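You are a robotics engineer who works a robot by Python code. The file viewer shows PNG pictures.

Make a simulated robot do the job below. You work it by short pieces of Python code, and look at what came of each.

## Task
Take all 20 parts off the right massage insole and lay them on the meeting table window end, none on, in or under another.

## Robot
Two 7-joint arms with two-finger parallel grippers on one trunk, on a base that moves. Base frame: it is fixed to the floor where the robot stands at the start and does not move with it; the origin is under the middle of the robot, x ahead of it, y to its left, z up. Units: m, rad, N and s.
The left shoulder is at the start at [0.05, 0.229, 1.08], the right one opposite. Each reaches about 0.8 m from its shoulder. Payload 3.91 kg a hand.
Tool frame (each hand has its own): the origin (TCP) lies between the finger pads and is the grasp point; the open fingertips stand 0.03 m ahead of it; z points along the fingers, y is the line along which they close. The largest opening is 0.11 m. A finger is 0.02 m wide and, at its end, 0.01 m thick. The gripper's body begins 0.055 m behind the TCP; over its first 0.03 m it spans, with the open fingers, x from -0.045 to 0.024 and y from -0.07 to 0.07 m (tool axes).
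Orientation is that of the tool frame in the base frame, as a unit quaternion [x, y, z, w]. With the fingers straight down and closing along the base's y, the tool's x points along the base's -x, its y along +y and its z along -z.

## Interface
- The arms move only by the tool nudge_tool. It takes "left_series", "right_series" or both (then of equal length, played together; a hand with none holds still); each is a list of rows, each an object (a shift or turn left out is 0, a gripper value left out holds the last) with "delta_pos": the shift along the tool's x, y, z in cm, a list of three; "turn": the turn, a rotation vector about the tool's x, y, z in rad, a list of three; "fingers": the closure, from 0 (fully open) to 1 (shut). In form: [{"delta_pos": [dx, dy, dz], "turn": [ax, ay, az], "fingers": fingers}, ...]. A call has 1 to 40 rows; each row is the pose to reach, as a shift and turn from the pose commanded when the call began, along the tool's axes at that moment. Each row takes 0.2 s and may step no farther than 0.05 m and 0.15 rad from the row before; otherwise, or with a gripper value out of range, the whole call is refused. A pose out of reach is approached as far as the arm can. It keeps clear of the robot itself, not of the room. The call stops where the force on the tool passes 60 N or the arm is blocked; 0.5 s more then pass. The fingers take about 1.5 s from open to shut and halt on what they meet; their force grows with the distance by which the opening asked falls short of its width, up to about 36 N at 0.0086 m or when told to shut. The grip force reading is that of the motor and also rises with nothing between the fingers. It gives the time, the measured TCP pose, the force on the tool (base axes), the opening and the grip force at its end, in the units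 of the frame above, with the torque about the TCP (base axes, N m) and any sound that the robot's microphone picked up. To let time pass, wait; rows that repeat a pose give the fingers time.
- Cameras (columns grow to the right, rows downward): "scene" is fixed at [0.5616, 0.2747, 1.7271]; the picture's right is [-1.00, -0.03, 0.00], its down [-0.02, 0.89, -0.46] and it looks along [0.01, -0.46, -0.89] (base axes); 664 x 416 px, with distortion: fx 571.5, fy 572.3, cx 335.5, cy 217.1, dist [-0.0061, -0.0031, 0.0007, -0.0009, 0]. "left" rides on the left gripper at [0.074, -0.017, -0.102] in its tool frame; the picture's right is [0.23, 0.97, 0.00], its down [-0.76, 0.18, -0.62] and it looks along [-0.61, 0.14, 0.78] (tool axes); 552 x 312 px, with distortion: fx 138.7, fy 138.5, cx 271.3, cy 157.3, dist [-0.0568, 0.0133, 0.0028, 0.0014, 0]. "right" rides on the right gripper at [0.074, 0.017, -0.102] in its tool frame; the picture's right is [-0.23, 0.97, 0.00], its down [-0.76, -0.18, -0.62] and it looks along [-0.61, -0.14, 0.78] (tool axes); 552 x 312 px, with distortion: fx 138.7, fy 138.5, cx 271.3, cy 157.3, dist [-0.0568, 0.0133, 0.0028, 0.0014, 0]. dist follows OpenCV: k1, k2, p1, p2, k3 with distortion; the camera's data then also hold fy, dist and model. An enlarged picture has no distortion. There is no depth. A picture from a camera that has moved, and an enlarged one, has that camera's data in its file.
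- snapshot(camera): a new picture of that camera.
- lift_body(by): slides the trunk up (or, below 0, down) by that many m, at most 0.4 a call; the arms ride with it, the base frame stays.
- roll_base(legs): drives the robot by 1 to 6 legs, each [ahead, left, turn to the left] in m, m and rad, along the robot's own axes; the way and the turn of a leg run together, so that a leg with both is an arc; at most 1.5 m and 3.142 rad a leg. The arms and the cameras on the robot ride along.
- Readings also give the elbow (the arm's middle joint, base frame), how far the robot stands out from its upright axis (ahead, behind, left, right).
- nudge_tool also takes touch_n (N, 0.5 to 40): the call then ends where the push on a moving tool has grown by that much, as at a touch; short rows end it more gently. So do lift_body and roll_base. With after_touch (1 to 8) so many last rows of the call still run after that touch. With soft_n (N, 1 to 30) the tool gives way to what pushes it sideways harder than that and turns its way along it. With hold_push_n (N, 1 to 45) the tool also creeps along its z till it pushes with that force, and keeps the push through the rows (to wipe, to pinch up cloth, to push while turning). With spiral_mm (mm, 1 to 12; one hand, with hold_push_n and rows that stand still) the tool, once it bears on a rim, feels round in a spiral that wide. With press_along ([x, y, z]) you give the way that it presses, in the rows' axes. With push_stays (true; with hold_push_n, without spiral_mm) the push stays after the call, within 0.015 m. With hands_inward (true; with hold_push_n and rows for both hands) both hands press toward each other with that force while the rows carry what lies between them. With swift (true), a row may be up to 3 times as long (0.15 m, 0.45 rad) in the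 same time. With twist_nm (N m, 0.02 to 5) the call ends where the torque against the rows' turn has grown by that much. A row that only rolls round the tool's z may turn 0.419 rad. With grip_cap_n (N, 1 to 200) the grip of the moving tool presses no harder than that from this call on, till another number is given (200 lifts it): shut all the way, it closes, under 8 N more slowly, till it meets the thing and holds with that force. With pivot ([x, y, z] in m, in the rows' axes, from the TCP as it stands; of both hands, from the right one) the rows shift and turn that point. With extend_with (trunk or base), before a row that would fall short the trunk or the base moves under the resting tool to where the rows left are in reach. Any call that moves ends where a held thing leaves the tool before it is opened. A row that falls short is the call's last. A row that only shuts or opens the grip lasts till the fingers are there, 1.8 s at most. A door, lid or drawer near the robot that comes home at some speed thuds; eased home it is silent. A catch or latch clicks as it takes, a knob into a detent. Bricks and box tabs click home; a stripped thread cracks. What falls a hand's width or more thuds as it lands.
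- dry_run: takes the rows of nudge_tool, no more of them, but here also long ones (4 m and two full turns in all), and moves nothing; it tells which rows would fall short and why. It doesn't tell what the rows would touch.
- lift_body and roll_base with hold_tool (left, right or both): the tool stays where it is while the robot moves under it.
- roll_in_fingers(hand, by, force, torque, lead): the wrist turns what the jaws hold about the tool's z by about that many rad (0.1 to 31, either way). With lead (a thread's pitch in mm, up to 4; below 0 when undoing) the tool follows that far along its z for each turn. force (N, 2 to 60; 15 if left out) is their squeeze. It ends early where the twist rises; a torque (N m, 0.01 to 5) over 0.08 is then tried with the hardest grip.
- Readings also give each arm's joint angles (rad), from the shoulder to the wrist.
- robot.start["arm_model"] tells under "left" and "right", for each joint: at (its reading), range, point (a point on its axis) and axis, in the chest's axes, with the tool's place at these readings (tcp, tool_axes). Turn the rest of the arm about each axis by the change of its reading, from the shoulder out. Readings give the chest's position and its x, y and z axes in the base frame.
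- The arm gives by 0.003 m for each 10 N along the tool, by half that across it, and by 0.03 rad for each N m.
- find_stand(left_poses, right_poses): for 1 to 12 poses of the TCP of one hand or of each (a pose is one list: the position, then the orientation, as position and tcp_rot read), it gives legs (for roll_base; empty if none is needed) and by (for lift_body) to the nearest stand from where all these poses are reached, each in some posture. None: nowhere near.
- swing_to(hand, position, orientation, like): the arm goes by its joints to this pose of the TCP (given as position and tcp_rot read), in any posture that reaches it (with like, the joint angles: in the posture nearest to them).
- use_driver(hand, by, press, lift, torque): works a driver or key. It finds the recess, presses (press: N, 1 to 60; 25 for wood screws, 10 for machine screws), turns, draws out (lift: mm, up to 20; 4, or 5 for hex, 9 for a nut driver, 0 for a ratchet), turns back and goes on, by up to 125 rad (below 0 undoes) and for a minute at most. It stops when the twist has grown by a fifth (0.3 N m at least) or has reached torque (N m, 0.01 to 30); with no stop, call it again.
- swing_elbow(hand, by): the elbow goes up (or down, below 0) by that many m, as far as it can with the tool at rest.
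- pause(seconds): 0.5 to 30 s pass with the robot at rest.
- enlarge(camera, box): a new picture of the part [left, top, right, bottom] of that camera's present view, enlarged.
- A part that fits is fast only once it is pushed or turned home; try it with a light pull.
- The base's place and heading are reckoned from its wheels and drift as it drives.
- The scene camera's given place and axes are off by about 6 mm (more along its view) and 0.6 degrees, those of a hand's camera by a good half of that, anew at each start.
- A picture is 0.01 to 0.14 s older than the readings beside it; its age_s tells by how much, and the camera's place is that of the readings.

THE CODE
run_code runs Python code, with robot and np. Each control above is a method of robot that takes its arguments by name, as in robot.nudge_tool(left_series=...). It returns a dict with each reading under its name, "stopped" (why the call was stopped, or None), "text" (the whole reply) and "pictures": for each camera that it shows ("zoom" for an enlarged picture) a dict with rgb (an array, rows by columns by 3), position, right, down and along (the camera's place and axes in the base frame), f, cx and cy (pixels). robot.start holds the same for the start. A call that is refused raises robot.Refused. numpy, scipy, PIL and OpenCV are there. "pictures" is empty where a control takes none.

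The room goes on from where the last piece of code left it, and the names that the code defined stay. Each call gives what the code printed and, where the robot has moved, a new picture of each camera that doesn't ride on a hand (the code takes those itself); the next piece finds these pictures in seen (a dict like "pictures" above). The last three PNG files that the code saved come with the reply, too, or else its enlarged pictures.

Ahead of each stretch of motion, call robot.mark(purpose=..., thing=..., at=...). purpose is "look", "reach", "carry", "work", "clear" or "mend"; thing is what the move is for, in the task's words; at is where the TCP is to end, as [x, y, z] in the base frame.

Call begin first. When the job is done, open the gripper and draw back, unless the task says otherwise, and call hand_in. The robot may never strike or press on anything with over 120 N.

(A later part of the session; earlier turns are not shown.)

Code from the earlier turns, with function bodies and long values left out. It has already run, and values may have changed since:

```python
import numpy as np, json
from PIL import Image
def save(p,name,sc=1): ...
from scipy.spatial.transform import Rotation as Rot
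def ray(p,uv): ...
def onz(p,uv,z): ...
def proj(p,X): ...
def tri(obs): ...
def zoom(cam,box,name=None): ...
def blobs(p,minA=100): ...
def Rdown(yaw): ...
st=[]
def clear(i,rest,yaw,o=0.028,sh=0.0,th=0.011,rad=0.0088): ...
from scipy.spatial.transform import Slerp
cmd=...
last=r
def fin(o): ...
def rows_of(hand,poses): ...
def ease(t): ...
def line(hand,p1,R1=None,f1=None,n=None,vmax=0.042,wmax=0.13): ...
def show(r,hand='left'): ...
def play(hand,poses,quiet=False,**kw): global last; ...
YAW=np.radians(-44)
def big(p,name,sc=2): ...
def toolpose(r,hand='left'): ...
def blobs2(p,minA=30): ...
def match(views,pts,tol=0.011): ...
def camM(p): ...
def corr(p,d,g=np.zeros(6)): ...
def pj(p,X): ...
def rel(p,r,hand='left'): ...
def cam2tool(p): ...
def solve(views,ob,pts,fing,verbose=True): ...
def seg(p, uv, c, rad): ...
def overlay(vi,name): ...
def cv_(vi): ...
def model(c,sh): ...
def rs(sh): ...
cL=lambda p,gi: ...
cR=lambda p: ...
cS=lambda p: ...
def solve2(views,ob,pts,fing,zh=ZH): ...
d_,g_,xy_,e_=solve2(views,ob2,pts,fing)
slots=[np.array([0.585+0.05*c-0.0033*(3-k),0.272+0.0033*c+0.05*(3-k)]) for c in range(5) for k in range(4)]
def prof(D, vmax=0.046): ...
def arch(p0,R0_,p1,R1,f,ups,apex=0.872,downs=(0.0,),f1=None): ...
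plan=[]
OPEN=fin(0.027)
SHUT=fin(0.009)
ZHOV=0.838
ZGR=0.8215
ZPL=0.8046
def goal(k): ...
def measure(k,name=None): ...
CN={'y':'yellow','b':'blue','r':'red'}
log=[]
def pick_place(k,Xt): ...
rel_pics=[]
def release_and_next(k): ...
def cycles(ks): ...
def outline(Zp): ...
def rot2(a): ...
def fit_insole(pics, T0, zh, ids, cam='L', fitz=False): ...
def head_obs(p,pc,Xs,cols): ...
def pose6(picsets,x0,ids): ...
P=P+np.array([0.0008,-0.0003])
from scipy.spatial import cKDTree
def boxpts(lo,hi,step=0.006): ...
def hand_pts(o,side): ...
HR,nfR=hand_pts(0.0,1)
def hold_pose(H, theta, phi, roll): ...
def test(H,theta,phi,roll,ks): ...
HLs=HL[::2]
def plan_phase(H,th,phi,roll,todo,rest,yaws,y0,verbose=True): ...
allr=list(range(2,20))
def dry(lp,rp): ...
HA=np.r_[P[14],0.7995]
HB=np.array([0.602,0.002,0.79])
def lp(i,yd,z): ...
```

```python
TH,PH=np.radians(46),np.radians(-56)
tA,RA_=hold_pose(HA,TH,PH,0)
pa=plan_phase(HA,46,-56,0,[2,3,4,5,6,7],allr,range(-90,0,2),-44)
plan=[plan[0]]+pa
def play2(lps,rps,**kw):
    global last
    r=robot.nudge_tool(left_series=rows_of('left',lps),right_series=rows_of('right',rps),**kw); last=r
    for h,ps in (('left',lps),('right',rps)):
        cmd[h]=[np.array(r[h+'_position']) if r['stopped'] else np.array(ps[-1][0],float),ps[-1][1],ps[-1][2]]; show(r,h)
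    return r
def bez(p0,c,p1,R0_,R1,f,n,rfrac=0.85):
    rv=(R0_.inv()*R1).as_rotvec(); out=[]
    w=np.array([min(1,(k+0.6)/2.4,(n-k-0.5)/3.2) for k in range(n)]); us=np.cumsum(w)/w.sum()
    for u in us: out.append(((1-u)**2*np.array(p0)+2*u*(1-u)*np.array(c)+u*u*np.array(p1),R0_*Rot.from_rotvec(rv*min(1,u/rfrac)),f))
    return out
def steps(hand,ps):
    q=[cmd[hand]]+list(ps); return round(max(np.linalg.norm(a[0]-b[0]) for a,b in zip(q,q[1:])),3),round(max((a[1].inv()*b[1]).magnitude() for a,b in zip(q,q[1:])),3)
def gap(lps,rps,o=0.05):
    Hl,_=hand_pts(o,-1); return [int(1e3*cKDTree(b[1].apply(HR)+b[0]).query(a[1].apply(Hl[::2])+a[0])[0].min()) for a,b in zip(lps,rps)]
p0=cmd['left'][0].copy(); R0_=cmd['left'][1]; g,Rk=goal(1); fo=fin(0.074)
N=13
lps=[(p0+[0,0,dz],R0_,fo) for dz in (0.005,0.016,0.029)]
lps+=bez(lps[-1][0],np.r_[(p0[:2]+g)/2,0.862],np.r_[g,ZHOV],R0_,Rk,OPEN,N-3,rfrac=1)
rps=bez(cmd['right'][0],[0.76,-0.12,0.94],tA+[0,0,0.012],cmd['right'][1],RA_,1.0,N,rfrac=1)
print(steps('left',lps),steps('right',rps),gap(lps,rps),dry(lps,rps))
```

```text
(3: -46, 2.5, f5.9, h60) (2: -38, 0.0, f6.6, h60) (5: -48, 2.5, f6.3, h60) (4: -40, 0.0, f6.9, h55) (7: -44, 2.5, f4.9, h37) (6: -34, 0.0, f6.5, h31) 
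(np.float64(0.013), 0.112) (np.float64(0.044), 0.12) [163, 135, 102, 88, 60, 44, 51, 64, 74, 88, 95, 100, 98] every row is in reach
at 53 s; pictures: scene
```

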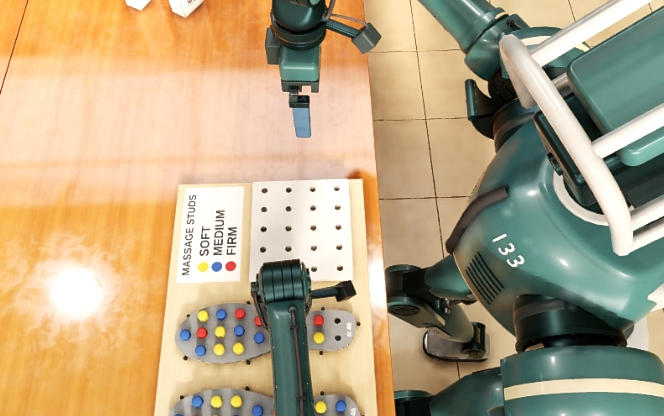

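```python
lps[3]=(lps[3][0],lps[3][1],fo)
robot.mark(purpose='clear',thing='right massage insole, back in its pins',at=[float(p0[0]),float(p0[1]),0.84])
r=play('left',[(p0,R0_,fo)])
robot.mark(purpose='reach',thing='right massage insole, to hold it down at the forefoot',at=[float(v) for v in tA])
r=play2(lps,rps); print(r['right_joint angles'],r['right_elbow'],r['chest position'])
Xt,p=measure(1,'a1.png')
RH=zoom('right',[226,110,318,162]); big(RH,'a2.png')
ZS2=zoom('scene',[165,270,300,375],'a3.png')
```

```text
t 53.5 stop None p [0.6456, 0.0018, 0.8119] q [-0.009, 1.0, 0.001, 0.001] F [0.7, 0.2, 0.3] T [0.0, 0.02, -0.04] open 0.0735 grip 0.0 []
t 56.5 stop None p [0.6009, 0.0167, 0.8388] q [0.39, 0.921, 0.002, 0.001] F [-0.5, -0.1, 0.5] T [-0.01, -0.04, 0.01] open 0.0269 grip 0.1 []
t 56.5 stop None p [0.7715, 0.0008, 0.8405] q [0.43, 0.814, 0.183, -0.345] F [-0.4, -0.4, -0.1] T [0.04, 0.02, 0.0] open 0.0 grip 27.9 []
[1.347, 0.079, -1.51, 0.794, -0.951, 1.396, -1.576] [0.6139, -0.2935, 1.0146] [0.2596, -0.0601, 1.081]
 stud 3 y in tool mm [-1.2  0.7 44.2] want x -2.5 dia 18.4 solid 1.0 world [0.6022 0.0173] map [0.6027 0.0161]
at 56 s; pictures: scene, a1.png, a2.png, a3.png
```

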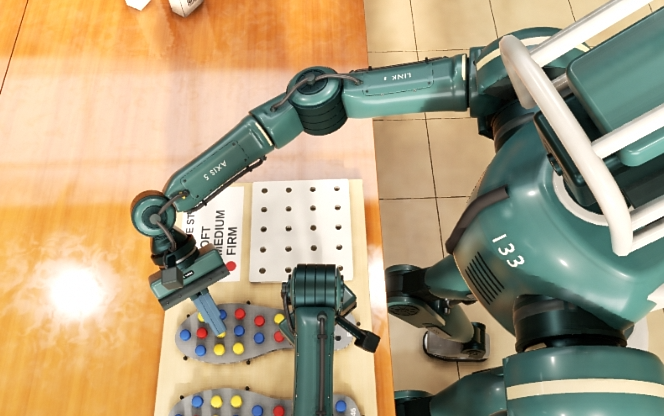

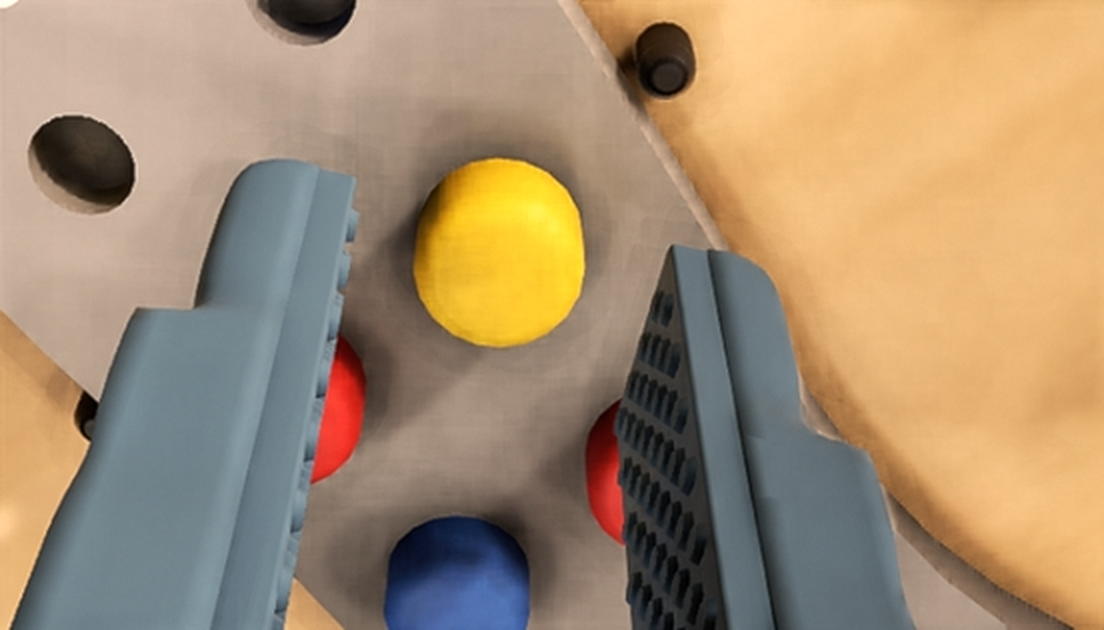

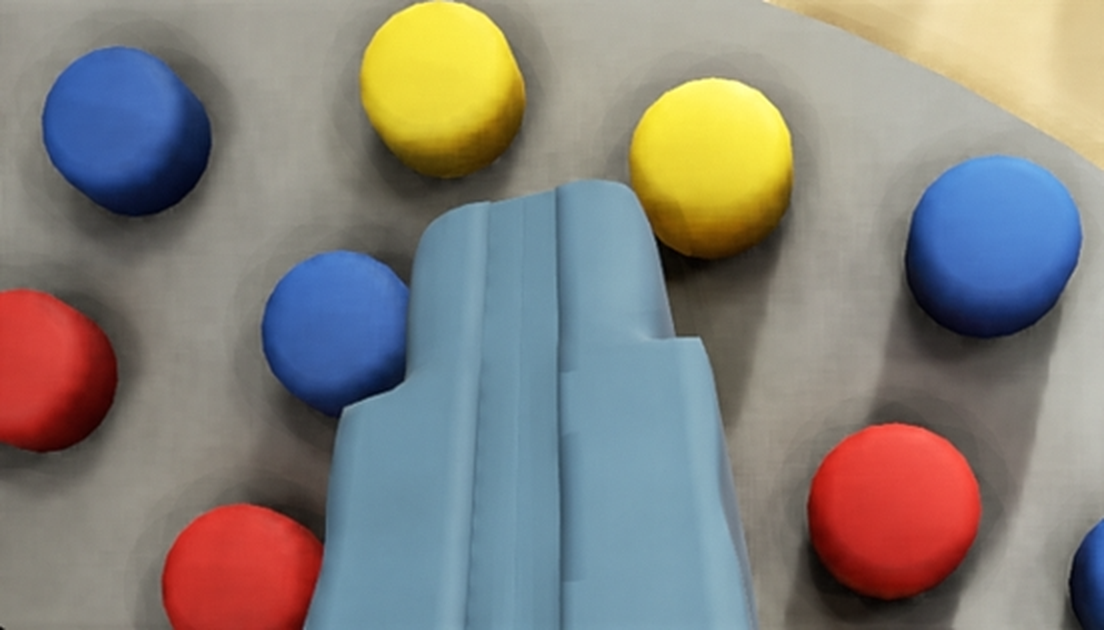

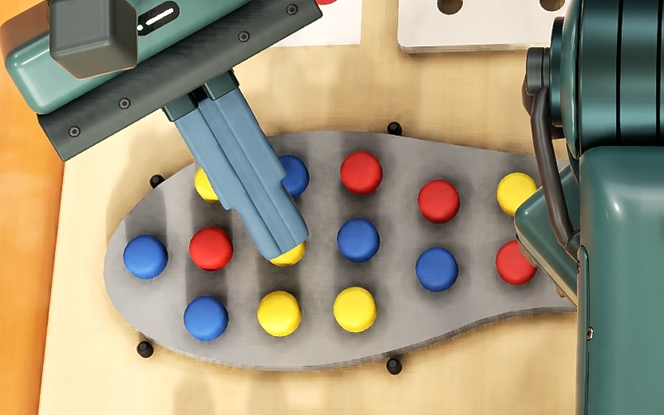

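```python
Xtip,er=tri([(cS(ZS2),(288,251)),(corr(RH,d_['R']),(261,97))]); low=Xtip-0.02*RA_.apply([1,0,0])
print(Xtip.round(4),er,'lower edge',low.round(4),'head',P[14].round(4))
dxy=P[14]-low[:2]; print(dxy)
assert np.linalg.norm(dxy)<0.007
p0=cmd['right'][0].copy(); xy=p0[:2]+dxy; zc=p0[2]-(low[2]-0.7995)
robot.mark(purpose='work',thing='right massage insole, held down',at=[float(xy[0]),float(xy[1]),float(zc)])
zs=[p0[2]-0.003,p0[2]-0.006]+list(np.arange(p0[2]-0.008,zc-0.006,-0.0018))
r=play('right',[(np.r_[xy,z],RA_,1.0) for z in zs],touch_n=3.0)
assert r['stopped']; cmd['right'][0][:2]=xy
dn=[float(v) for v in RA_.inv().apply([0,0,-1])]
r=play('right',[(cmd['right'][0],RA_,1.0)]*5,hold_push_n=15.0,press_along=dn,push_stays=True)
print(r['text'].split('\n')[-3:])
ZS2=zoom('scene',[165,270,300,375],'a3.png')
```

```text
[0.756  0.0248 0.8293] [0.0015613697016403664, 0.001561369701640567] lower edge [0.7637 0.0133 0.8149] head [0.7648 0.0113]
[ 0.00105722 -0.00198866]
t 58.3 stop stopped in row 7 (right hand): the force on the tool changed by as much as was asked; the commanded pose now lies on the row's line, as far along as the tool got p [0.7735, -0.0027, 0.8288] q [0.43, 0.815, 0.182, -0.344] F [-1.3, -0.5, 1.7] T [0.0, -0.01, 0.0] open 0.0 grip 28.1 []
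t 59.5 stop None p [0.7734, -0.0006, 0.8297] q [0.428, 0.814, 0.187, -0.346] F [1.0, 0.3, 14.9] T [0.18, 0.13, 0.01] open 0.0 grip 27.9 []
['stands out: [0.645, 0.295, 0.435, 0.295]', 'chest position: [0.2596, -0.0604, 1.0812]', 'chest axes: [[1.0, -0.0007, 0.0012], [0.0007, 1.0, 0.0002], [-0.0012, -0.0002, 1.0]]']
at 60 s; pictures: scene, a3.png
```

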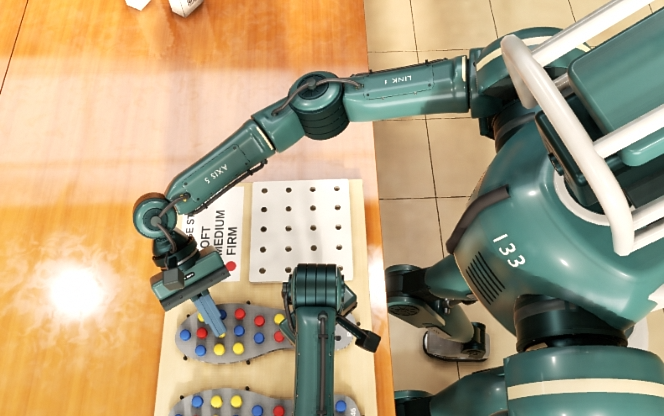

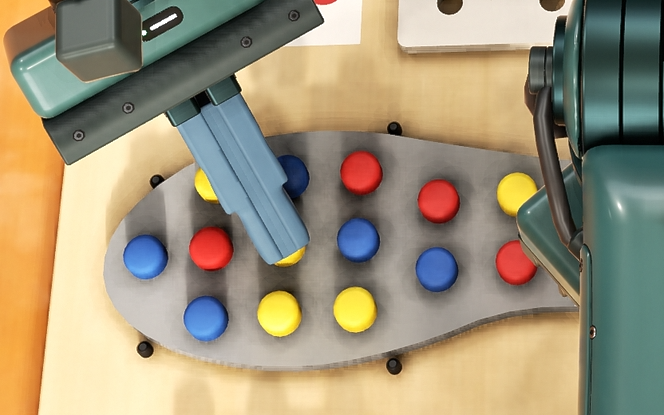

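```python
state={}
def grip_pull(k,Xt):
    i,yaw,sh=plan[k]; Rk=cmd['left'][1]; name=CN[st[i]['c']]+' stud'
    dxy=Rk.apply([Xt[0]+sh,Xt[1],0])[:2]
    assert np.linalg.norm(dxy)<0.006,dxy
    p0=cmd['left'][0].copy(); xy=p0[:2]+dxy
    ps=[(np.r_[p0[:2]+dxy*u,z],Rk,OPEN) for u,z in ((0.7,0.8335),(1,0.829),(1,0.825),(1,0.8225),(1,ZGR))]
    r=play('left',ps,touch_n=4.0)
    if r['stopped']:
        cmd['left'][0][:2]=xy
        assert r['left_position'][2]<0.8235,'touched early'
    p0=cmd['left'][0].copy(); zg=(2*r['left_position'][2]+p0[2])/3; assert zg<0.8238
    robot.mark(purpose='work',thing=name+' out of the right massage insole',at=[float(xy[0]),float(xy[1]),0.83])
    r=play('left',[(p0,Rk,SHUT)]+[(p0+[0,0,dz],Rk,SHUT) for dz in (0.002,0.0045,0.007)])
    print('   right F',r['right_ft_force'],r['right_position'])
    state.update(zg=zg,k=k)
    ok=0.0135<r['left_opening']<0.0175 and r['left_gripper_force']>15 and 'pop' in r['text'] and abs(r['left_ft_force'][2])<2.5 and not r['stopped']
    return ok
def carry(k):
    i=plan[k][0]; name=CN[st[i]['c']]+' stud'
    s_=slots[k+1]; zp=ZPL+(state['zg']-0.8205)-0.0003
    robot.mark(purpose='carry',thing=name+' to the meeting table window end',at=[float(s_[0]),float(s_[1]),float(zp)])
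    ps=arch(cmd['left'][0],cmd['left'][1],np.r_[s_,zp],Rdown(YAW),SHUT,ups=(0.007,0.021),apex=0.868,downs=(0.034,0.018,0.007,0.002,0.0))
    r=play('left',ps); print('   right F',r['right_ft_force'])
    assert not r['stopped']
    assert 0.0135<r['left_opening']<0.0175 and r['left_gripper_force']>15,'lost'
    log.append((k,i,state['zg'],zp,r['left_position'][2],r['left_ft_force'][2]))
    return r
Xt,p=measure(1)
robot.mark(purpose='reach',thing='yellow stud on the right massage insole',at=[float(P[3][0]),float(P[3][1]),ZGR])
ok=grip_pull(1,Xt); print(ok)
big(zoom('left',[226,110,318,162]),'a1.png')
save(robot.snapshot(camera='right')['pictures']['right'],'r.png',2)
```

```text
stud 3 y in tool mm [-1.3  1.3 43.8] want x -2.5 dia 18.3 solid 1.0 world [0.602  0.0162] map [0.6027 0.0161]
t 60.8 stop None p [0.6008, 0.0171, 0.8237] q [0.389, 0.921, 0.002, 0.001] F [0.1, 0.3, -0.5] T [0.02, 0.01, 0.04] open 0.0269 grip 0.0 []
t 62.3 stop None p [0.6017, 0.0178, 0.8297] q [0.389, 0.921, 0.003, 0.002] F [-0.6, 0.0, -0.1] T [0.03, 0.0, 0.01] open 0.0155 grip 21.8 ['heard: pop']
   right F [0.5, -0.5, 14.5] [0.7734, -0.0006, 0.8297]
True
at 62 s; pictures: scene, a1.png, r.png
```

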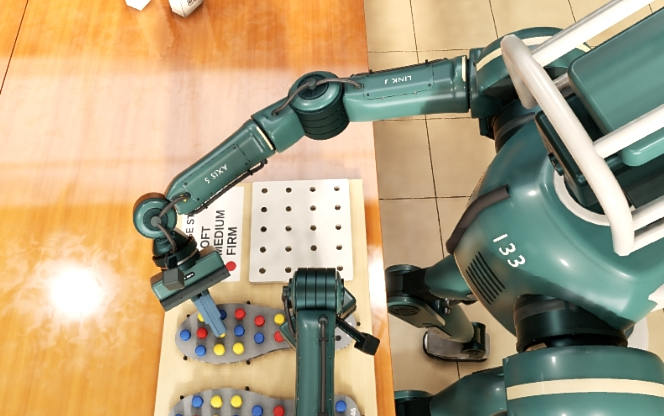

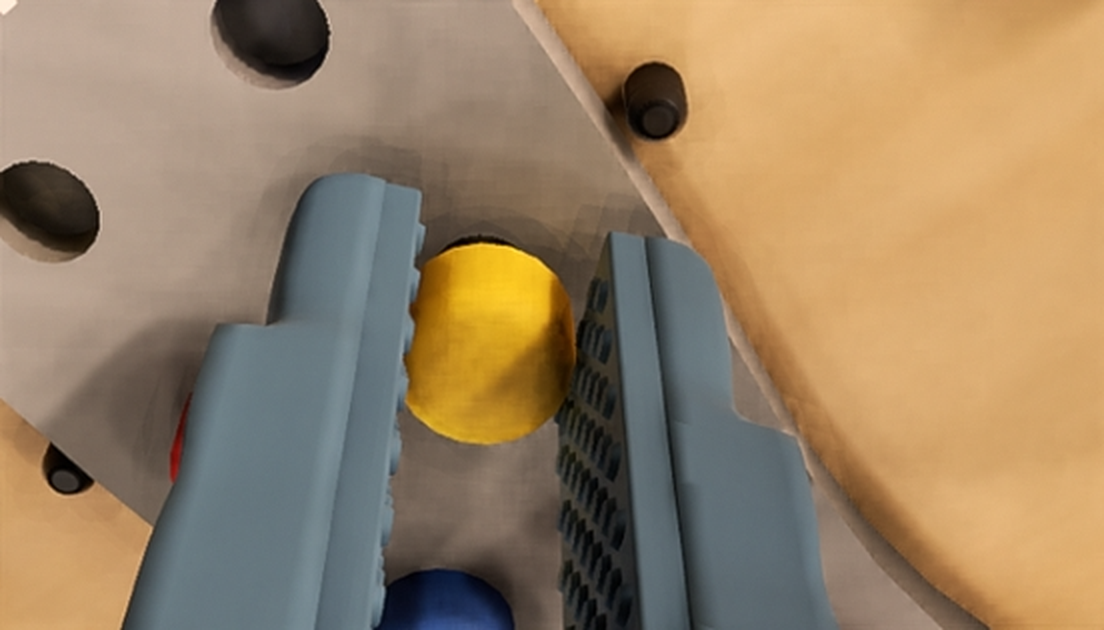

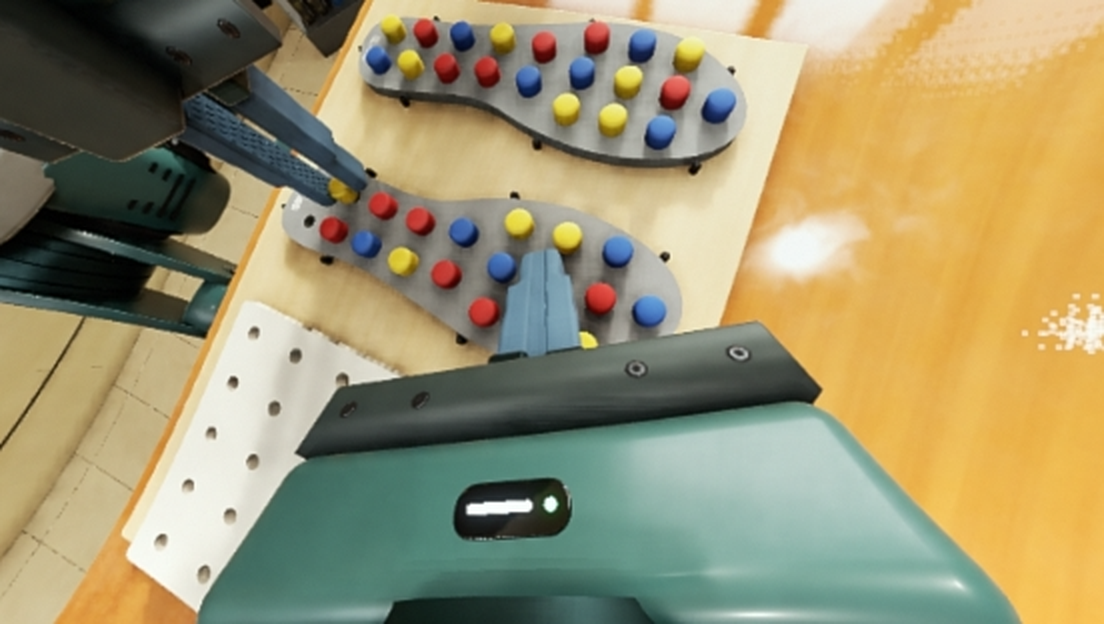

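```python
cmd['left'][0][2]+=0.0012; state['zg']=0.8233
r=carry(1)
def cycles(ks):
    hov=[]; n0=len(rel_pics)
    try:
        for k in ks:
            r=last
            if r['left_ft_force'][2]<0.8 and r['left_position'][2]-(log[-1][3]+0.0003)>0.0012: print('not down'); break
            if r['left_ft_force'][2]>6.5: print('presses hard'); break
            Xt,p=release_and_next(k); hov.append(p['rgb'])
            assert Xt is not None,'not seen'
            if not grip_pull(k,Xt): print('NO POP'); break
            carry(k)
    finally:
        if hov: Image.fromarray(np.vstack([np.hstack([a,b]) for a,b in zip(rel_pics[n0:],hov)])).save('a1.png')
        save(robot.snapshot(camera='left')['pictures']['left'],'l.png',2)
        print(np.array(log[-len(ks)-1:]).round(4))
cycles([2])
```

```text
t 66.4 stop None p [0.5803, 0.32, 0.8065] q [0.376, 0.927, 0.004, 0.002] F [1.1, -0.1, 2.2] T [0.03, 0.03, 0.01] open 0.0155 grip 21.5 []
   right F [-0.2, 0.6, 14.8]
t 70.0 stop None p [0.6046, -0.0139, 0.8377] q [0.323, 0.946, 0.002, 0.001] F [-0.4, -0.5, 0.4] T [0.0, 0.0, 0.0] open 0.0266 grip 0.0 []
 stud 2 r in tool mm [ 1.1  0.3 43.5] want x 0.0 dia 18.2 solid 1.0 world [ 0.6046 -0.0128] map [ 0.6045 -0.0126]
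t 71.5 stop None p [0.6035, -0.0128, 0.821] q [0.323, 0.946, 0.002, 0.002] F [-0.4, 0.6, 1.0] T [-0.02, 0.07, 0.01] open 0.0266 grip 0.0 []
t 73.2 stop None p [0.6039, -0.0129, 0.8289] q [0.323, 0.946, 0.002, 0.002] F [0.1, -0.6, 0.0] T [0.04, 0.01, 0.01] open 0.0152 grip 22.9 ['heard: pop']
   right F [0.7, -0.6, 15.2] [0.7739, -0.0006, 0.8296]
t 76.5 stop None p [0.5854, 0.2696, 0.8055] q [0.371, 0.929, 0.002, 0.002] F [0.4, 0.3, 0.7] T [0.01, -0.03, 0.02] open 0.0152 grip 23.1 []
   right F [-0.4, -0.3, 15.1]
[[1.     3.     0.8233 0.8071 0.8065 2.2   ]
 [2.     2.     0.8212 0.805  0.8055 0.7   ]]
at 77 s; pictures: scene, a1.png, l.png
```

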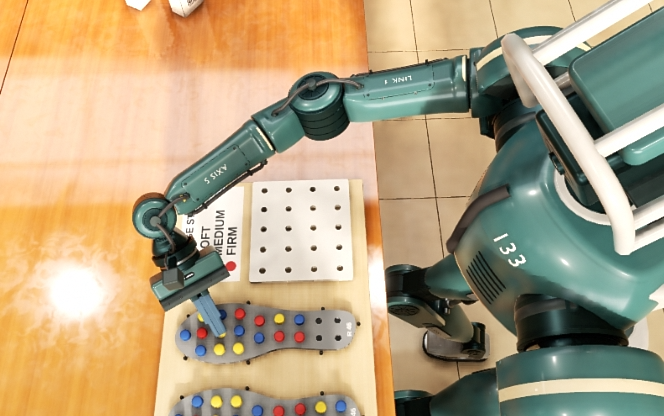

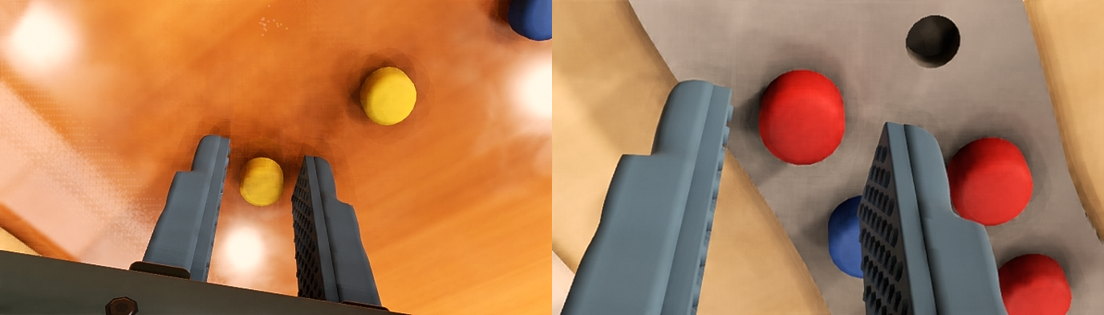

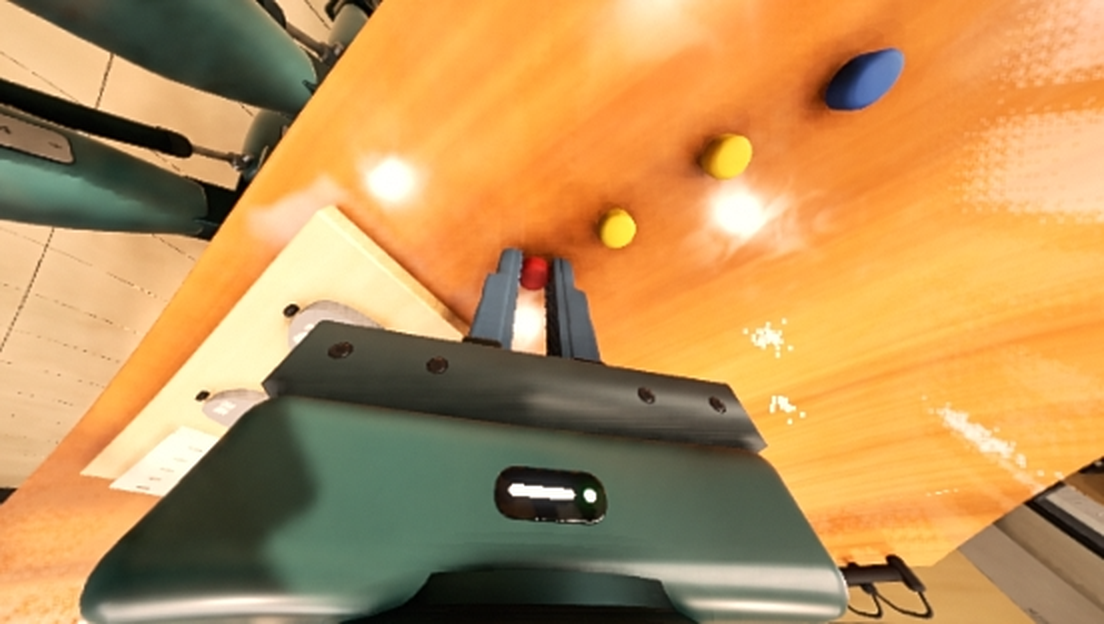

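```python
cycles([3,4])
```

```text
t 79.7 stop None p [0.6335, 0.0172, 0.8364] q [0.405, 0.914, 0.004, 0.0] F [-0.3, 0.3, -0.3] T [0.04, -0.01, 0.0] open 0.0274 grip 0.0 []
 stud 5 r in tool mm [-2.2  1.1 42.8] want x -2.5 dia 18.3 solid 1.0 world [0.6348 0.0162] map [0.6346 0.0163]
t 81.0 stop None p [0.6337, 0.0179, 0.8201] q [0.405, 0.914, 0.003, 0.003] F [0.6, -1.5, 1.2] T [-0.02, 0.06, -0.02] open 0.0273 grip 0.0 []
t 82.3 stop None p [0.6348, 0.0187, 0.8292] q [0.406, 0.914, 0.004, 0.002] F [-0.7, -0.6, 0.1] T [0.06, -0.01, 0.04] open 0.0155 grip 23.8 ['heard: pop']
   right F [-0.6, -0.6, 16.2] [0.774, -0.0008, 0.8297]
t 86.3 stop None p [0.6229, 0.4231, 0.8054] q [0.374, 0.927, 0.004, 0.003] F [0.2, 0.3, -0.7] T [0.0, 0.03, -0.01] open 0.0155 grip 23.4 []
   right F [-0.3, -0.7, 14.8]
t 90.5 stop None p [0.6353, -0.0145, 0.8382] q [0.339, 0.941, 0.002, 0.004] F [-0.1, 0.9, 0.0] T [0.01, 0.0, 0.02] open 0.0272 grip 0.1 []
 stud 4 b in tool mm [ 0.8  1.8 43.4] want x 0.0 dia 18.0 solid 1.0 world [ 0.6365 -0.0119] map [ 0.6365 -0.0124]
t 91.8 stop None p [0.6375, -0.0115, 0.8218] q [0.339, 0.941, 0.002, 0.004] F [0.1, 1.1, 0.0] T [0.0, 0.0, -0.01] open 0.0272 grip 0.1 []
t 93.3 stop None p [0.638, -0.0118, 0.8275] q [0.339, 0.941, 0.001, 0.0] F [-0.4, 0.6, 0.4] T [-0.03, -0.01, 0.0] open 0.0154 grip 24.2 ['heard: pop']
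   right F [-0.6, -0.6, 15.5] [0.7746, -0.0015, 0.8288]
t 97.0 stop None p [0.628, 0.3738, 0.807] q [0.371, 0.929, 0.004, 0.001] F [-0.8, -0.6, 0.3] T [0.03, 0.02, -0.03] open 0.0154 grip 24.1 []
   right F [-0.4, -0.4, 16.0]
[[ 2.      2.      0.8212  0.805   0.8055  0.7   ]
 [ 3.      5.      0.8206  0.8044  0.8054 -0.7   ]
 [ 4.      4.      0.8217  0.8055  0.807   0.3   ]]
at 97 s; pictures: scene, a1.png, l.png
```

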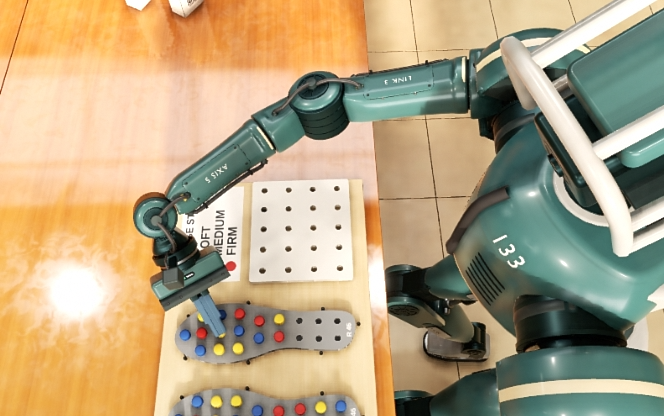

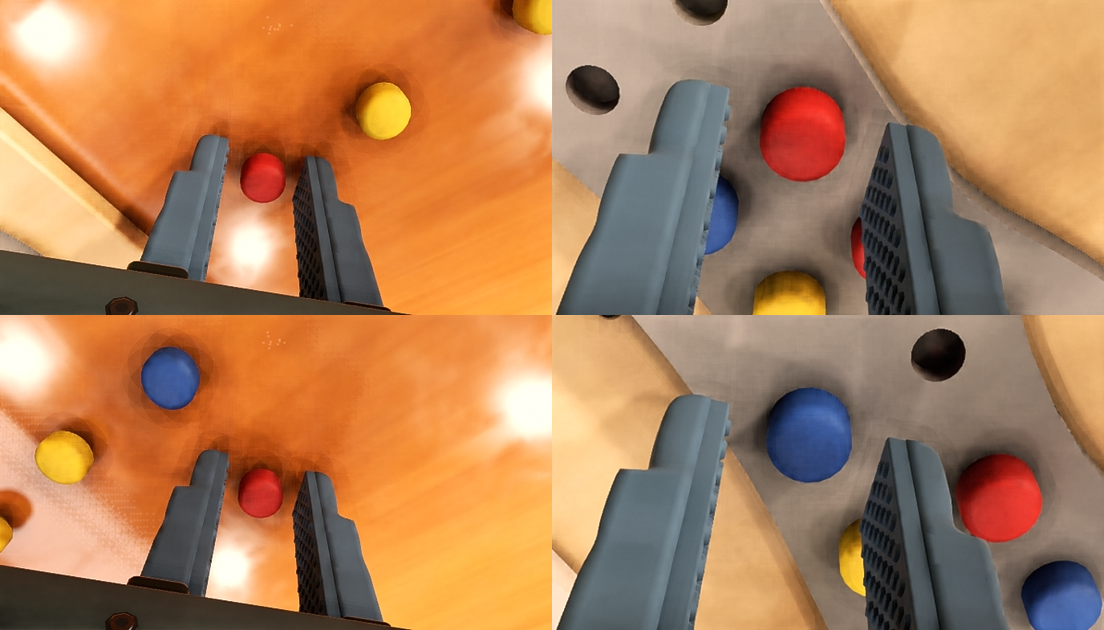

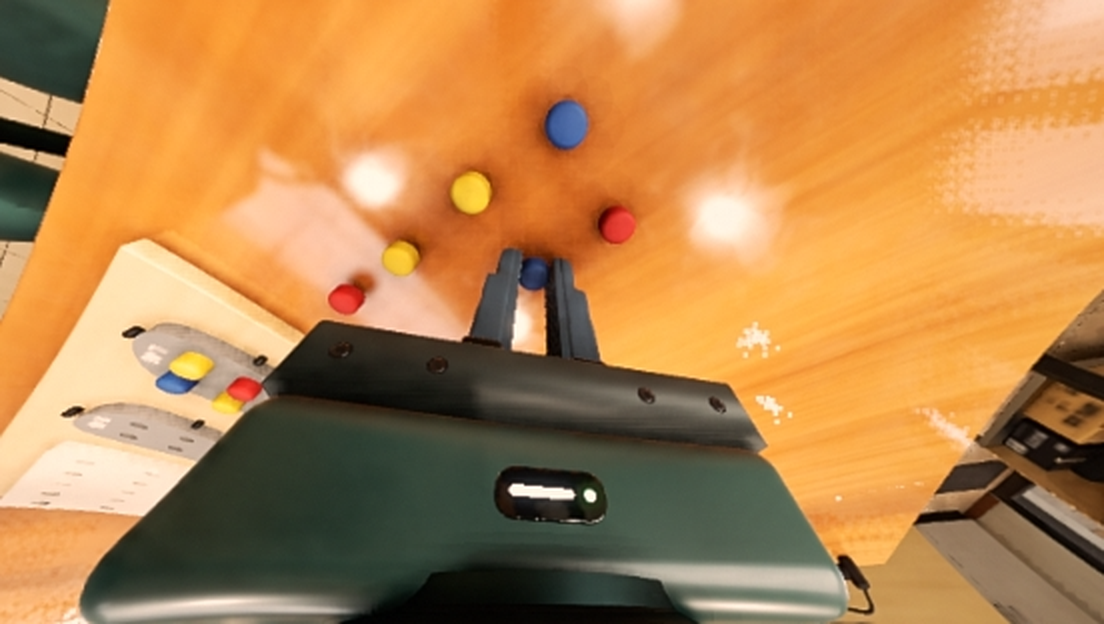

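```python
ZPL=0.8040
def release():
    p0=cmd['left'][0].copy(); Rc=cmd['left'][1]; rows=[]
    gp=last['left_position'][2]-(0.8046+state['zg']-0.8205)
    if last['left_ft_force'][2]<0.8 and gp>0.0008:
        p0=p0-[0,0,min(gp,0.003)]; rows.append((p0,Rc,SHUT))
    robot.mark(purpose='clear',thing='stud on the meeting table window end',at=[float(p0[0]),float(p0[1]),0.83])
    play('left',rows+[(p0,Rc,OPEN)],quiet=True)
    rel_pics.append(zoom('left',[180,80,364,184])['rgb'])
def release_and_next(k):
    release()
    g,Rk=goal(k)
    robot.mark(purpose='reach',thing=CN[st[plan[k][0]]['c']]+' stud on the right massage insole',at=[float(g[0]),float(g[1]),ZGR])
    r=play('left',arch(cmd['left'][0],cmd['left'][1],np.r_[g,ZHOV],Rk,OPEN,ups=(0.008,0.025),apex=0.865,downs=(0.006,0.0)))
    assert not r['stopped']
    return measure(k)
def cycles(ks):
    hov=[]; n0=len(rel_pics)
    try:
        for k in ks:
            if last['left_ft_force'][2]>7: print('presses hard'); break
            if last['right_ft_force'][2]<10: print('hold lost'); break
            Xt,p=release_and_next(k); hov.append(p['rgb'])
            assert Xt is not None,'not seen'
            if not grip_pull(k,Xt): print('NO POP'); break
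            carry(k)
    finally:
        if hov: Image.fromarray(np.vstack([np.hstack([a,b]) for a,b in zip(rel_pics[n0:],hov)])).save('a1.png')
        save(robot.snapshot(camera='left')['pictures']['left'],'l.png',2)
        print(np.array(log[-len(ks)-1:]).round(4))
cycles([5,6])
ZS2=zoom('scene',[165,270,370,400],'a3.png')
```

```text
t 100.9 stop None p [0.6663, 0.0162, 0.8389] q [0.374, 0.927, 0.002, 0.001] F [-0.1, -0.8, 1.1] T [0.04, -0.01, 0.01] open 0.0275 grip 0.1 []
 stud 7 r in tool mm [-0.4  1.7 43.7] want x -2.5 dia 18.2 solid 1.0 world [0.6677 0.0167] map [0.6676 0.016 ]
t 102.4 stop None p [0.6656, 0.0196, 0.8215] q [0.374, 0.928, 0.002, 0.0] F [0.1, -0.7, 0.5] T [-0.02, -0.01, -0.01] open 0.0275 grip 0.0 []
t 104.0 stop None p [0.6656, 0.0214, 0.8279] q [0.376, 0.927, 0.003, 0.002] F [-0.2, 0.2, 0.3] T [-0.03, 0.0, -0.02] open 0.0155 grip 23.9 ['heard: pop']
   right F [-0.6, 0.3, 15.5] [0.7747, -0.0014, 0.8289]
t 107.6 stop None p [0.6298, 0.3244, 0.806] q [0.375, 0.927, 0.002, 0.001] F [-0.5, -0.1, 1.7] T [0.0, 0.07, -0.01] open 0.0155 grip 24.0 []
   right F [0.1, 0.4, 13.8]
t 111.3 stop None p [0.6696, -0.0152, 0.8364] q [0.293, 0.956, 0.002, 0.003] F [0.4, 0.3, -0.5] T [-0.01, 0.0, 0.0] open 0.0274 grip 0.1 []
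 stud 6 y in tool mm [ 1.6  1.7 42.3] want x 0.0 dia 18.6 solid 1.0 world [ 0.6704 -0.0109] map [ 0.6694 -0.0127]
t 112.6 stop None p [0.6688, -0.0116, 0.8226] q [0.293, 0.956, 0.002, 0.003] F [0.4, 0.1, 0.5] T [0.02, 0.02, 0.0] open 0.0274 grip 0.0 []
t 114.1 stop None p [0.6681, -0.0109, 0.829] q [0.292, 0.956, 0.0, 0.001] F [0.4, 0.4, -0.5] T [-0.01, -0.02, -0.01] open 0.0154 grip 23.9 ['heard: pop']
   right F [0.4, 0.4, 16.1] [0.7749, -0.0011, 0.829]
t 117.4 stop None p [0.6351, 0.275, 0.8067] q [0.372, 0.928, 0.005, 0.0] F [-0.4, 0.2, -0.5] T [0.02, -0.01, 0.0] open 0.0154 grip 23.7 []
   right F [-0.5, -0.2, 15.6]
[[ 4.      4.      0.8217  0.8055  0.807   0.3   ]
 [ 5.      7.      0.8215  0.8047  0.806   1.7   ]
 [ 6.      6.      0.8222  0.8054  0.8067 -0.5   ]]
at 117 s; pictures: scene, a1.png, l.png, a3.png
```

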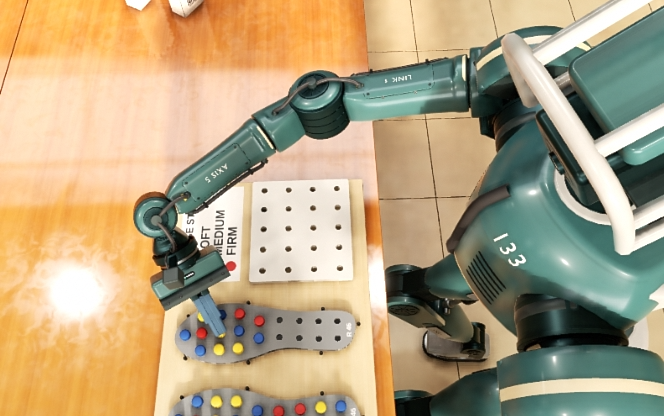

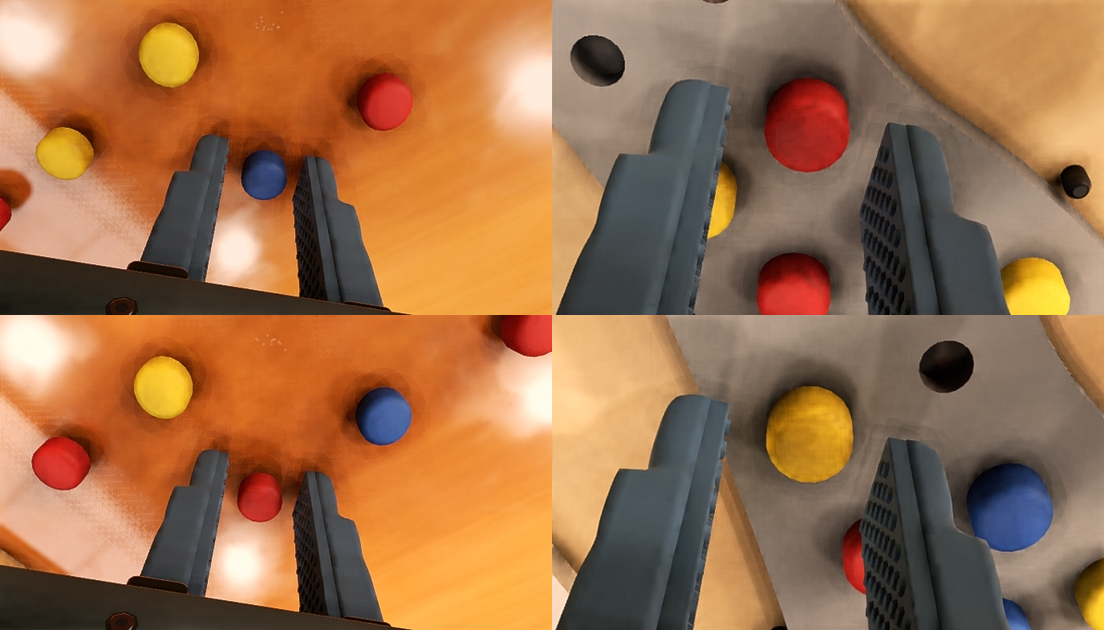

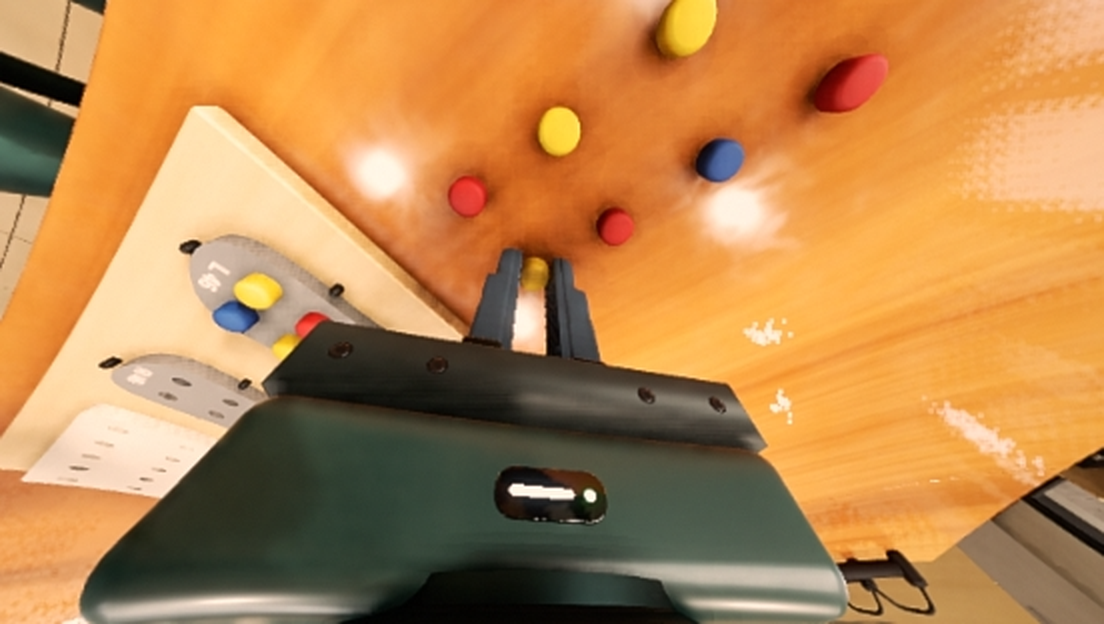

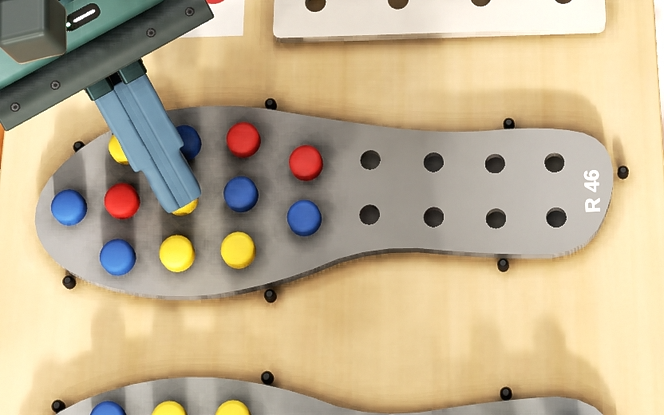

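```python
def plan_back(H,th,phi,roll,todo,yaws,y0):
    t,Rm=hold_pose(H,np.radians(th),np.radians(phi),np.radians(roll)); tr=cKDTree(Rm.apply(HR)+t)
    todo=list(todo); out=[]; hcs={}
    while todo:
        best=None
        for i in todo:
            if P[i][0]<max(P[j][0] for j in todo)-0.02: continue
            for yd in yaws:
                for sh in (-0.0025,0,0.0025):
                    fc=clear(i,todo,np.radians(yd),o=0.027,sh=sh,rad=0.0085)
                    if fc<0.002: continue
                    if (i,yd) not in hcs:
                        Wl=Rdown(np.radians(yd)).apply(HLs)
                        hcs[i,yd]=min(tr.query(Wl+np.r_[P[i],z],distance_upper_bound=0.06)[0].min() for z in (ZGR,0.85))
                    hc=min(hcs[i,yd],0.06)
                    sc=min(fc/0.0065,1)+min(hc/0.05,1)-0.002*abs(yd-y0)-30*abs(sh)
                    if best is None or sc>best[0]: best=(sc,i,yd,sh,fc,hc)
        _,i,yd,sh,fc,hc=best; out.append((i,np.radians(yd),sh)); todo.remove(i)
        print(f'({i}: {yd}, {sh*1e3:.1f}, f{fc*1e3:.1f}, h{hc*1e3:.0f})',end=' ')
    print(); return out
HB=np.array([0.617,0.002,0.79])
pb=plan_back(HB,40,-150,180,range(8,20),range(-100,10,2),-44)
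tB,RB_=hold_pose(HB,np.radians(40),np.radians(-150),np.pi)
print(last['text'])
```

```text
(19: -10, 0.0, f6.6, h60) (16: -42, -2.5, f4.2, h60) (17: -42, -2.5, f4.3, h60) (18: -26, 0.0, f7.0, h60) (13: -42, -2.5, f4.7, h60) (14: -42, -2.5, f4.4, h60) (15: -30, 0.0, f6.9, h60) (12: -58, 0.0, f6.9, h50) (11: -100, 2.5, f7.2, h60) (10: -60, 0.0, f3.4, h55) (9: -60, 0.0, f7.3, h32) (8: -46, 0.0, f1000.0, h22) 
time: 117.4
left_position: [0.6351, 0.275, 0.8067]
left_tcp_rot: [0.372, 0.928, 0.005, 0.0]
left_ft_force: [-0.4, 0.2, -0.5]
left_wrist_torque: [0.02, -0.01, 0.0]
left_opening: 0.0154
left_gripper_force: 23.7
left_joint angles: [1.121, 1.297, -1.354, 2.046, 1.354, -1.435, -0.01]
left_elbow: [0.4025, 0.4618, 1.0431]
right_position: [0.7749, -0.0011, 0.829]
right_tcp_rot: [0.43, 0.811, 0.191, -0.348]
right_ft_force: [-0.5, -0.2, 15.6]
right_still pressing with: 15
right_wrist_torque: [0.21, 0.13, -0.01]
right_opening: 0.0
right_gripper_force: 27.9
right_joint angles: [1.319, 0.07, -1.503, 0.756, -0.953, 1.389, -1.616]
right_elbow: [0.6104, -0.2926, 1.0086]
left joints allow a turn about the tool's z of: [2.967, -2.967]
trunk travel left (down, up): [-0.301, 0.202]
robot x, y, heading: [0.2613, -0.0607, -0.004]
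stands out: [0.645, 0.295, 0.587, 0.295]
chest position: [0.2582, -0.0619, 1.0829]
chest axes: [[1.0, -0.0007, 0.0013], [0.0007, 1.0, 0.0002], [-0.0013, -0.0002, 1.0]]
at 117 s; pictures: none, as the robot has not moved
```

```python
HB=np.array([0.603,0.002,0.79]); tB,RB_=hold_pose(HB,np.radians(40),np.radians(-150),np.pi); tr=cKDTree(RB_.apply(HR)+tB)
todo=[19,16,17,18,13,14,15,12,10,11,9,8]; pb=[]
for n_,i in enumerate(todo):
    best=None
    for yd in range(-100,0,2):
        Wl=Rdown(np.radians(yd)).apply(HLs); hc=min(0.06,min(tr.query(Wl+np.r_[P[i],z],distance_upper_bound=0.06)[0].min() for z in (ZGR,0.85)))
        for sh in (-0.003,0,0.003):
            fc=clear(i,todo[n_:],np.radians(yd),o=0.027,sh=sh,rad=0.0085)
            sc=min(fc/0.007,1)+min(hc/0.05,1)-0.003*abs(yd+44)-30*abs(sh)
            if best is None or sc>best[0]: best=(sc,yd,sh,fc,hc)
    print(i,best[1],best[2],round(min(best[3],.1)*1e3,1),round(best[4]*1e3)); pb.append((i,np.radians(best[1]),best[2]))
plan=plan[:7]+pb
# right hand: its aim lies about 3 mm under the reading while it presses
cmd['right']=[np.array(last['right_position'])-[0,0,0.003],RA_,1.0]
g,Rk=goal(7)
pr=cmd['right'][0]
rps=[(pr+[0,0,0.008],RA_,1.0),(pr+[0,0,0.022],RA_,1.0)]
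rps+=bez(rps[-1][0],[0.68,-0.03,0.90],tB+[0,0,0.014],RA_,RB_,1.0,16,rfrac=1)
pl=cmd['left'][0]; la=arch(pl,cmd['left'][1],np.r_[g,ZHOV],Rk,OPEN,ups=(0.008,0.025),apex=0.865,downs=(0.006,0.0))
print(len(la),len(rps),steps('right',rps),(RA_.inv()*RB_).magnitude())
lps=[(pl+[0,0,dz],cmd['left'][1],OPEN) for dz in (0.004,0.014,0.028)]
lps+=bez(lps[-1][0],[0.80,0.24,0.90],np.r_[g,ZHOV],cmd['left'][1],Rk,OPEN,len(rps)-3,rfrac=1)
print(steps('left',lps),gap(lps,rps,0.027)); print(np.array([p[0] for p in lps]).round(3))
print([round((b[1].apply(HR)+b[0])[:,2].min(),3) for b in rps])
print(dry(lps,rps))
```

```text
19 -6 0 7.2 60
16 -42 -0.003 4.7 60
17 -42 -0.003 4.8 60
18 -26 0 7.0 60
13 -42 -0.003 5.2 60
14 -42 -0.003 4.9 60
15 -28 0 7.5 60
12 -60 0 7.3 60
10 -60 0 3.4 60
11 -24 -0.003 7.1 47
9 -60 0 7.3 44
8 -48 0 100.0 34
13 18 (np.float64(0.016), 0.151) 2.012865393388452
(np.float64(0.033), 0.054) [234, 233, 235, 218, 190, 160, 144, 128, 114, 104, 97, 100, 88, 90, 93, 99, 102, 104]
[[0.635 0.275 0.809]
 [0.635 0.275 0.819]
 [0.635 0.275 0.833]
 [0.642 0.274 0.836]
 [0.659 0.269 0.843]
 [0.683 0.26  0.851]
 [0.705 0.248 0.858]
 [0.725 0.234 0.863]
 [0.744 0.217 0.866]
 [0.76  0.198 0.868]
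 [0.775 0.177 0.868]
 [0.788 0.153 0.866]
 [0.799 0.126 0.862]
 [0.807 0.098 0.857]
 [0.815 0.066 0.85 ]
 [0.819 0.04  0.844]
 [0.821 0.024 0.84 ]
 [0.821 0.018 0.838]]
[np.float64(0.806), np.float64(0.82), np.float64(0.821), np.float64(0.825), np.float64(0.829), np.float64(0.832), np.float64(0.835), np.float64(0.837), np.float64(0.838), np.float64(0.838), np.float64(0.835), np.float64(0.831), np.float64(0.826), np.float64(0.821), np.float64(0.814), np.float64(0.809), np.float64(0.805), np.float64(0.804)]
every row is in reach
at 117 s; pictures: scene
```

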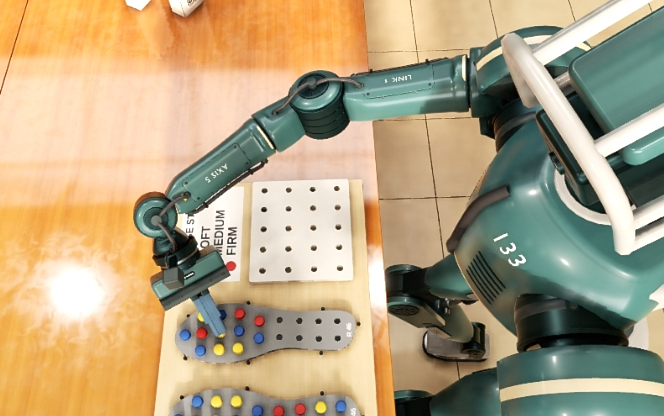

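```python
release()
pl=cmd['left'][0]
rps=[(pr+[0,0,0.008],RA_,1.0),(pr+[0,0,0.022],RA_,1.0)]
rps+=bez(rps[-1][0],[0.68,-0.03,0.90],tB+[0,0,0.014],RA_,RB_,1.0,17,rfrac=1)
lps=[(pl+[0,0,dz],cmd['left'][1],OPEN) for dz in (0.004,0.014,0.028)]
lps+=bez(lps[-1][0],[0.79,0.19,0.90],np.r_[g,ZHOV],cmd['left'][1],Rk,OPEN,len(rps)-3,rfrac=1)
print(steps('left',lps),steps('right',rps),min(gap(lps,rps,0.027)))
assert min(gap(lps,rps,0.027))>55
robot.mark(purpose='reach',thing='right massage insole, to hold it down near the heel, and its blue toe stud',at=[float(v) for v in tB])
r=play2(lps,rps); print(r['right_joint angles'],r['right_elbow'],r['chest position'])
RH=zoom('right',[200,90,344,172]); big(RH,'a2.png')
ZS2=zoom('scene',[250,280,385,375],'a3.png')
Image.fromarray(rel_pics[-1]).save('a1.png')
```

```text
(np.float64(0.027), 0.05) (np.float64(0.015), 0.141) 70
t 122.8 stop None p [0.8233, 0.0166, 0.8376] q [0.05, 0.999, 0.004, 0.002] F [0.2, 0.1, 1.3] T [0.05, -0.01, -0.01] open 0.0275 grip 0.1 []
t 122.8 stop None p [0.5926, -0.0061, 0.8262] q [-0.244, 0.908, 0.09, 0.329] F [0.5, 0.8, -0.2] T [-0.02, 0.03, -0.02] open 0.0 grip 27.9 []
[1.66, 0.106, -2.047, 2.232, -2.531, 1.285, -1.251] [0.6202, -0.3048, 1.1014] [0.2607, -0.0604, 1.0809]
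at 123 s; pictures: scene, a2.png, a3.png, a1.png
```

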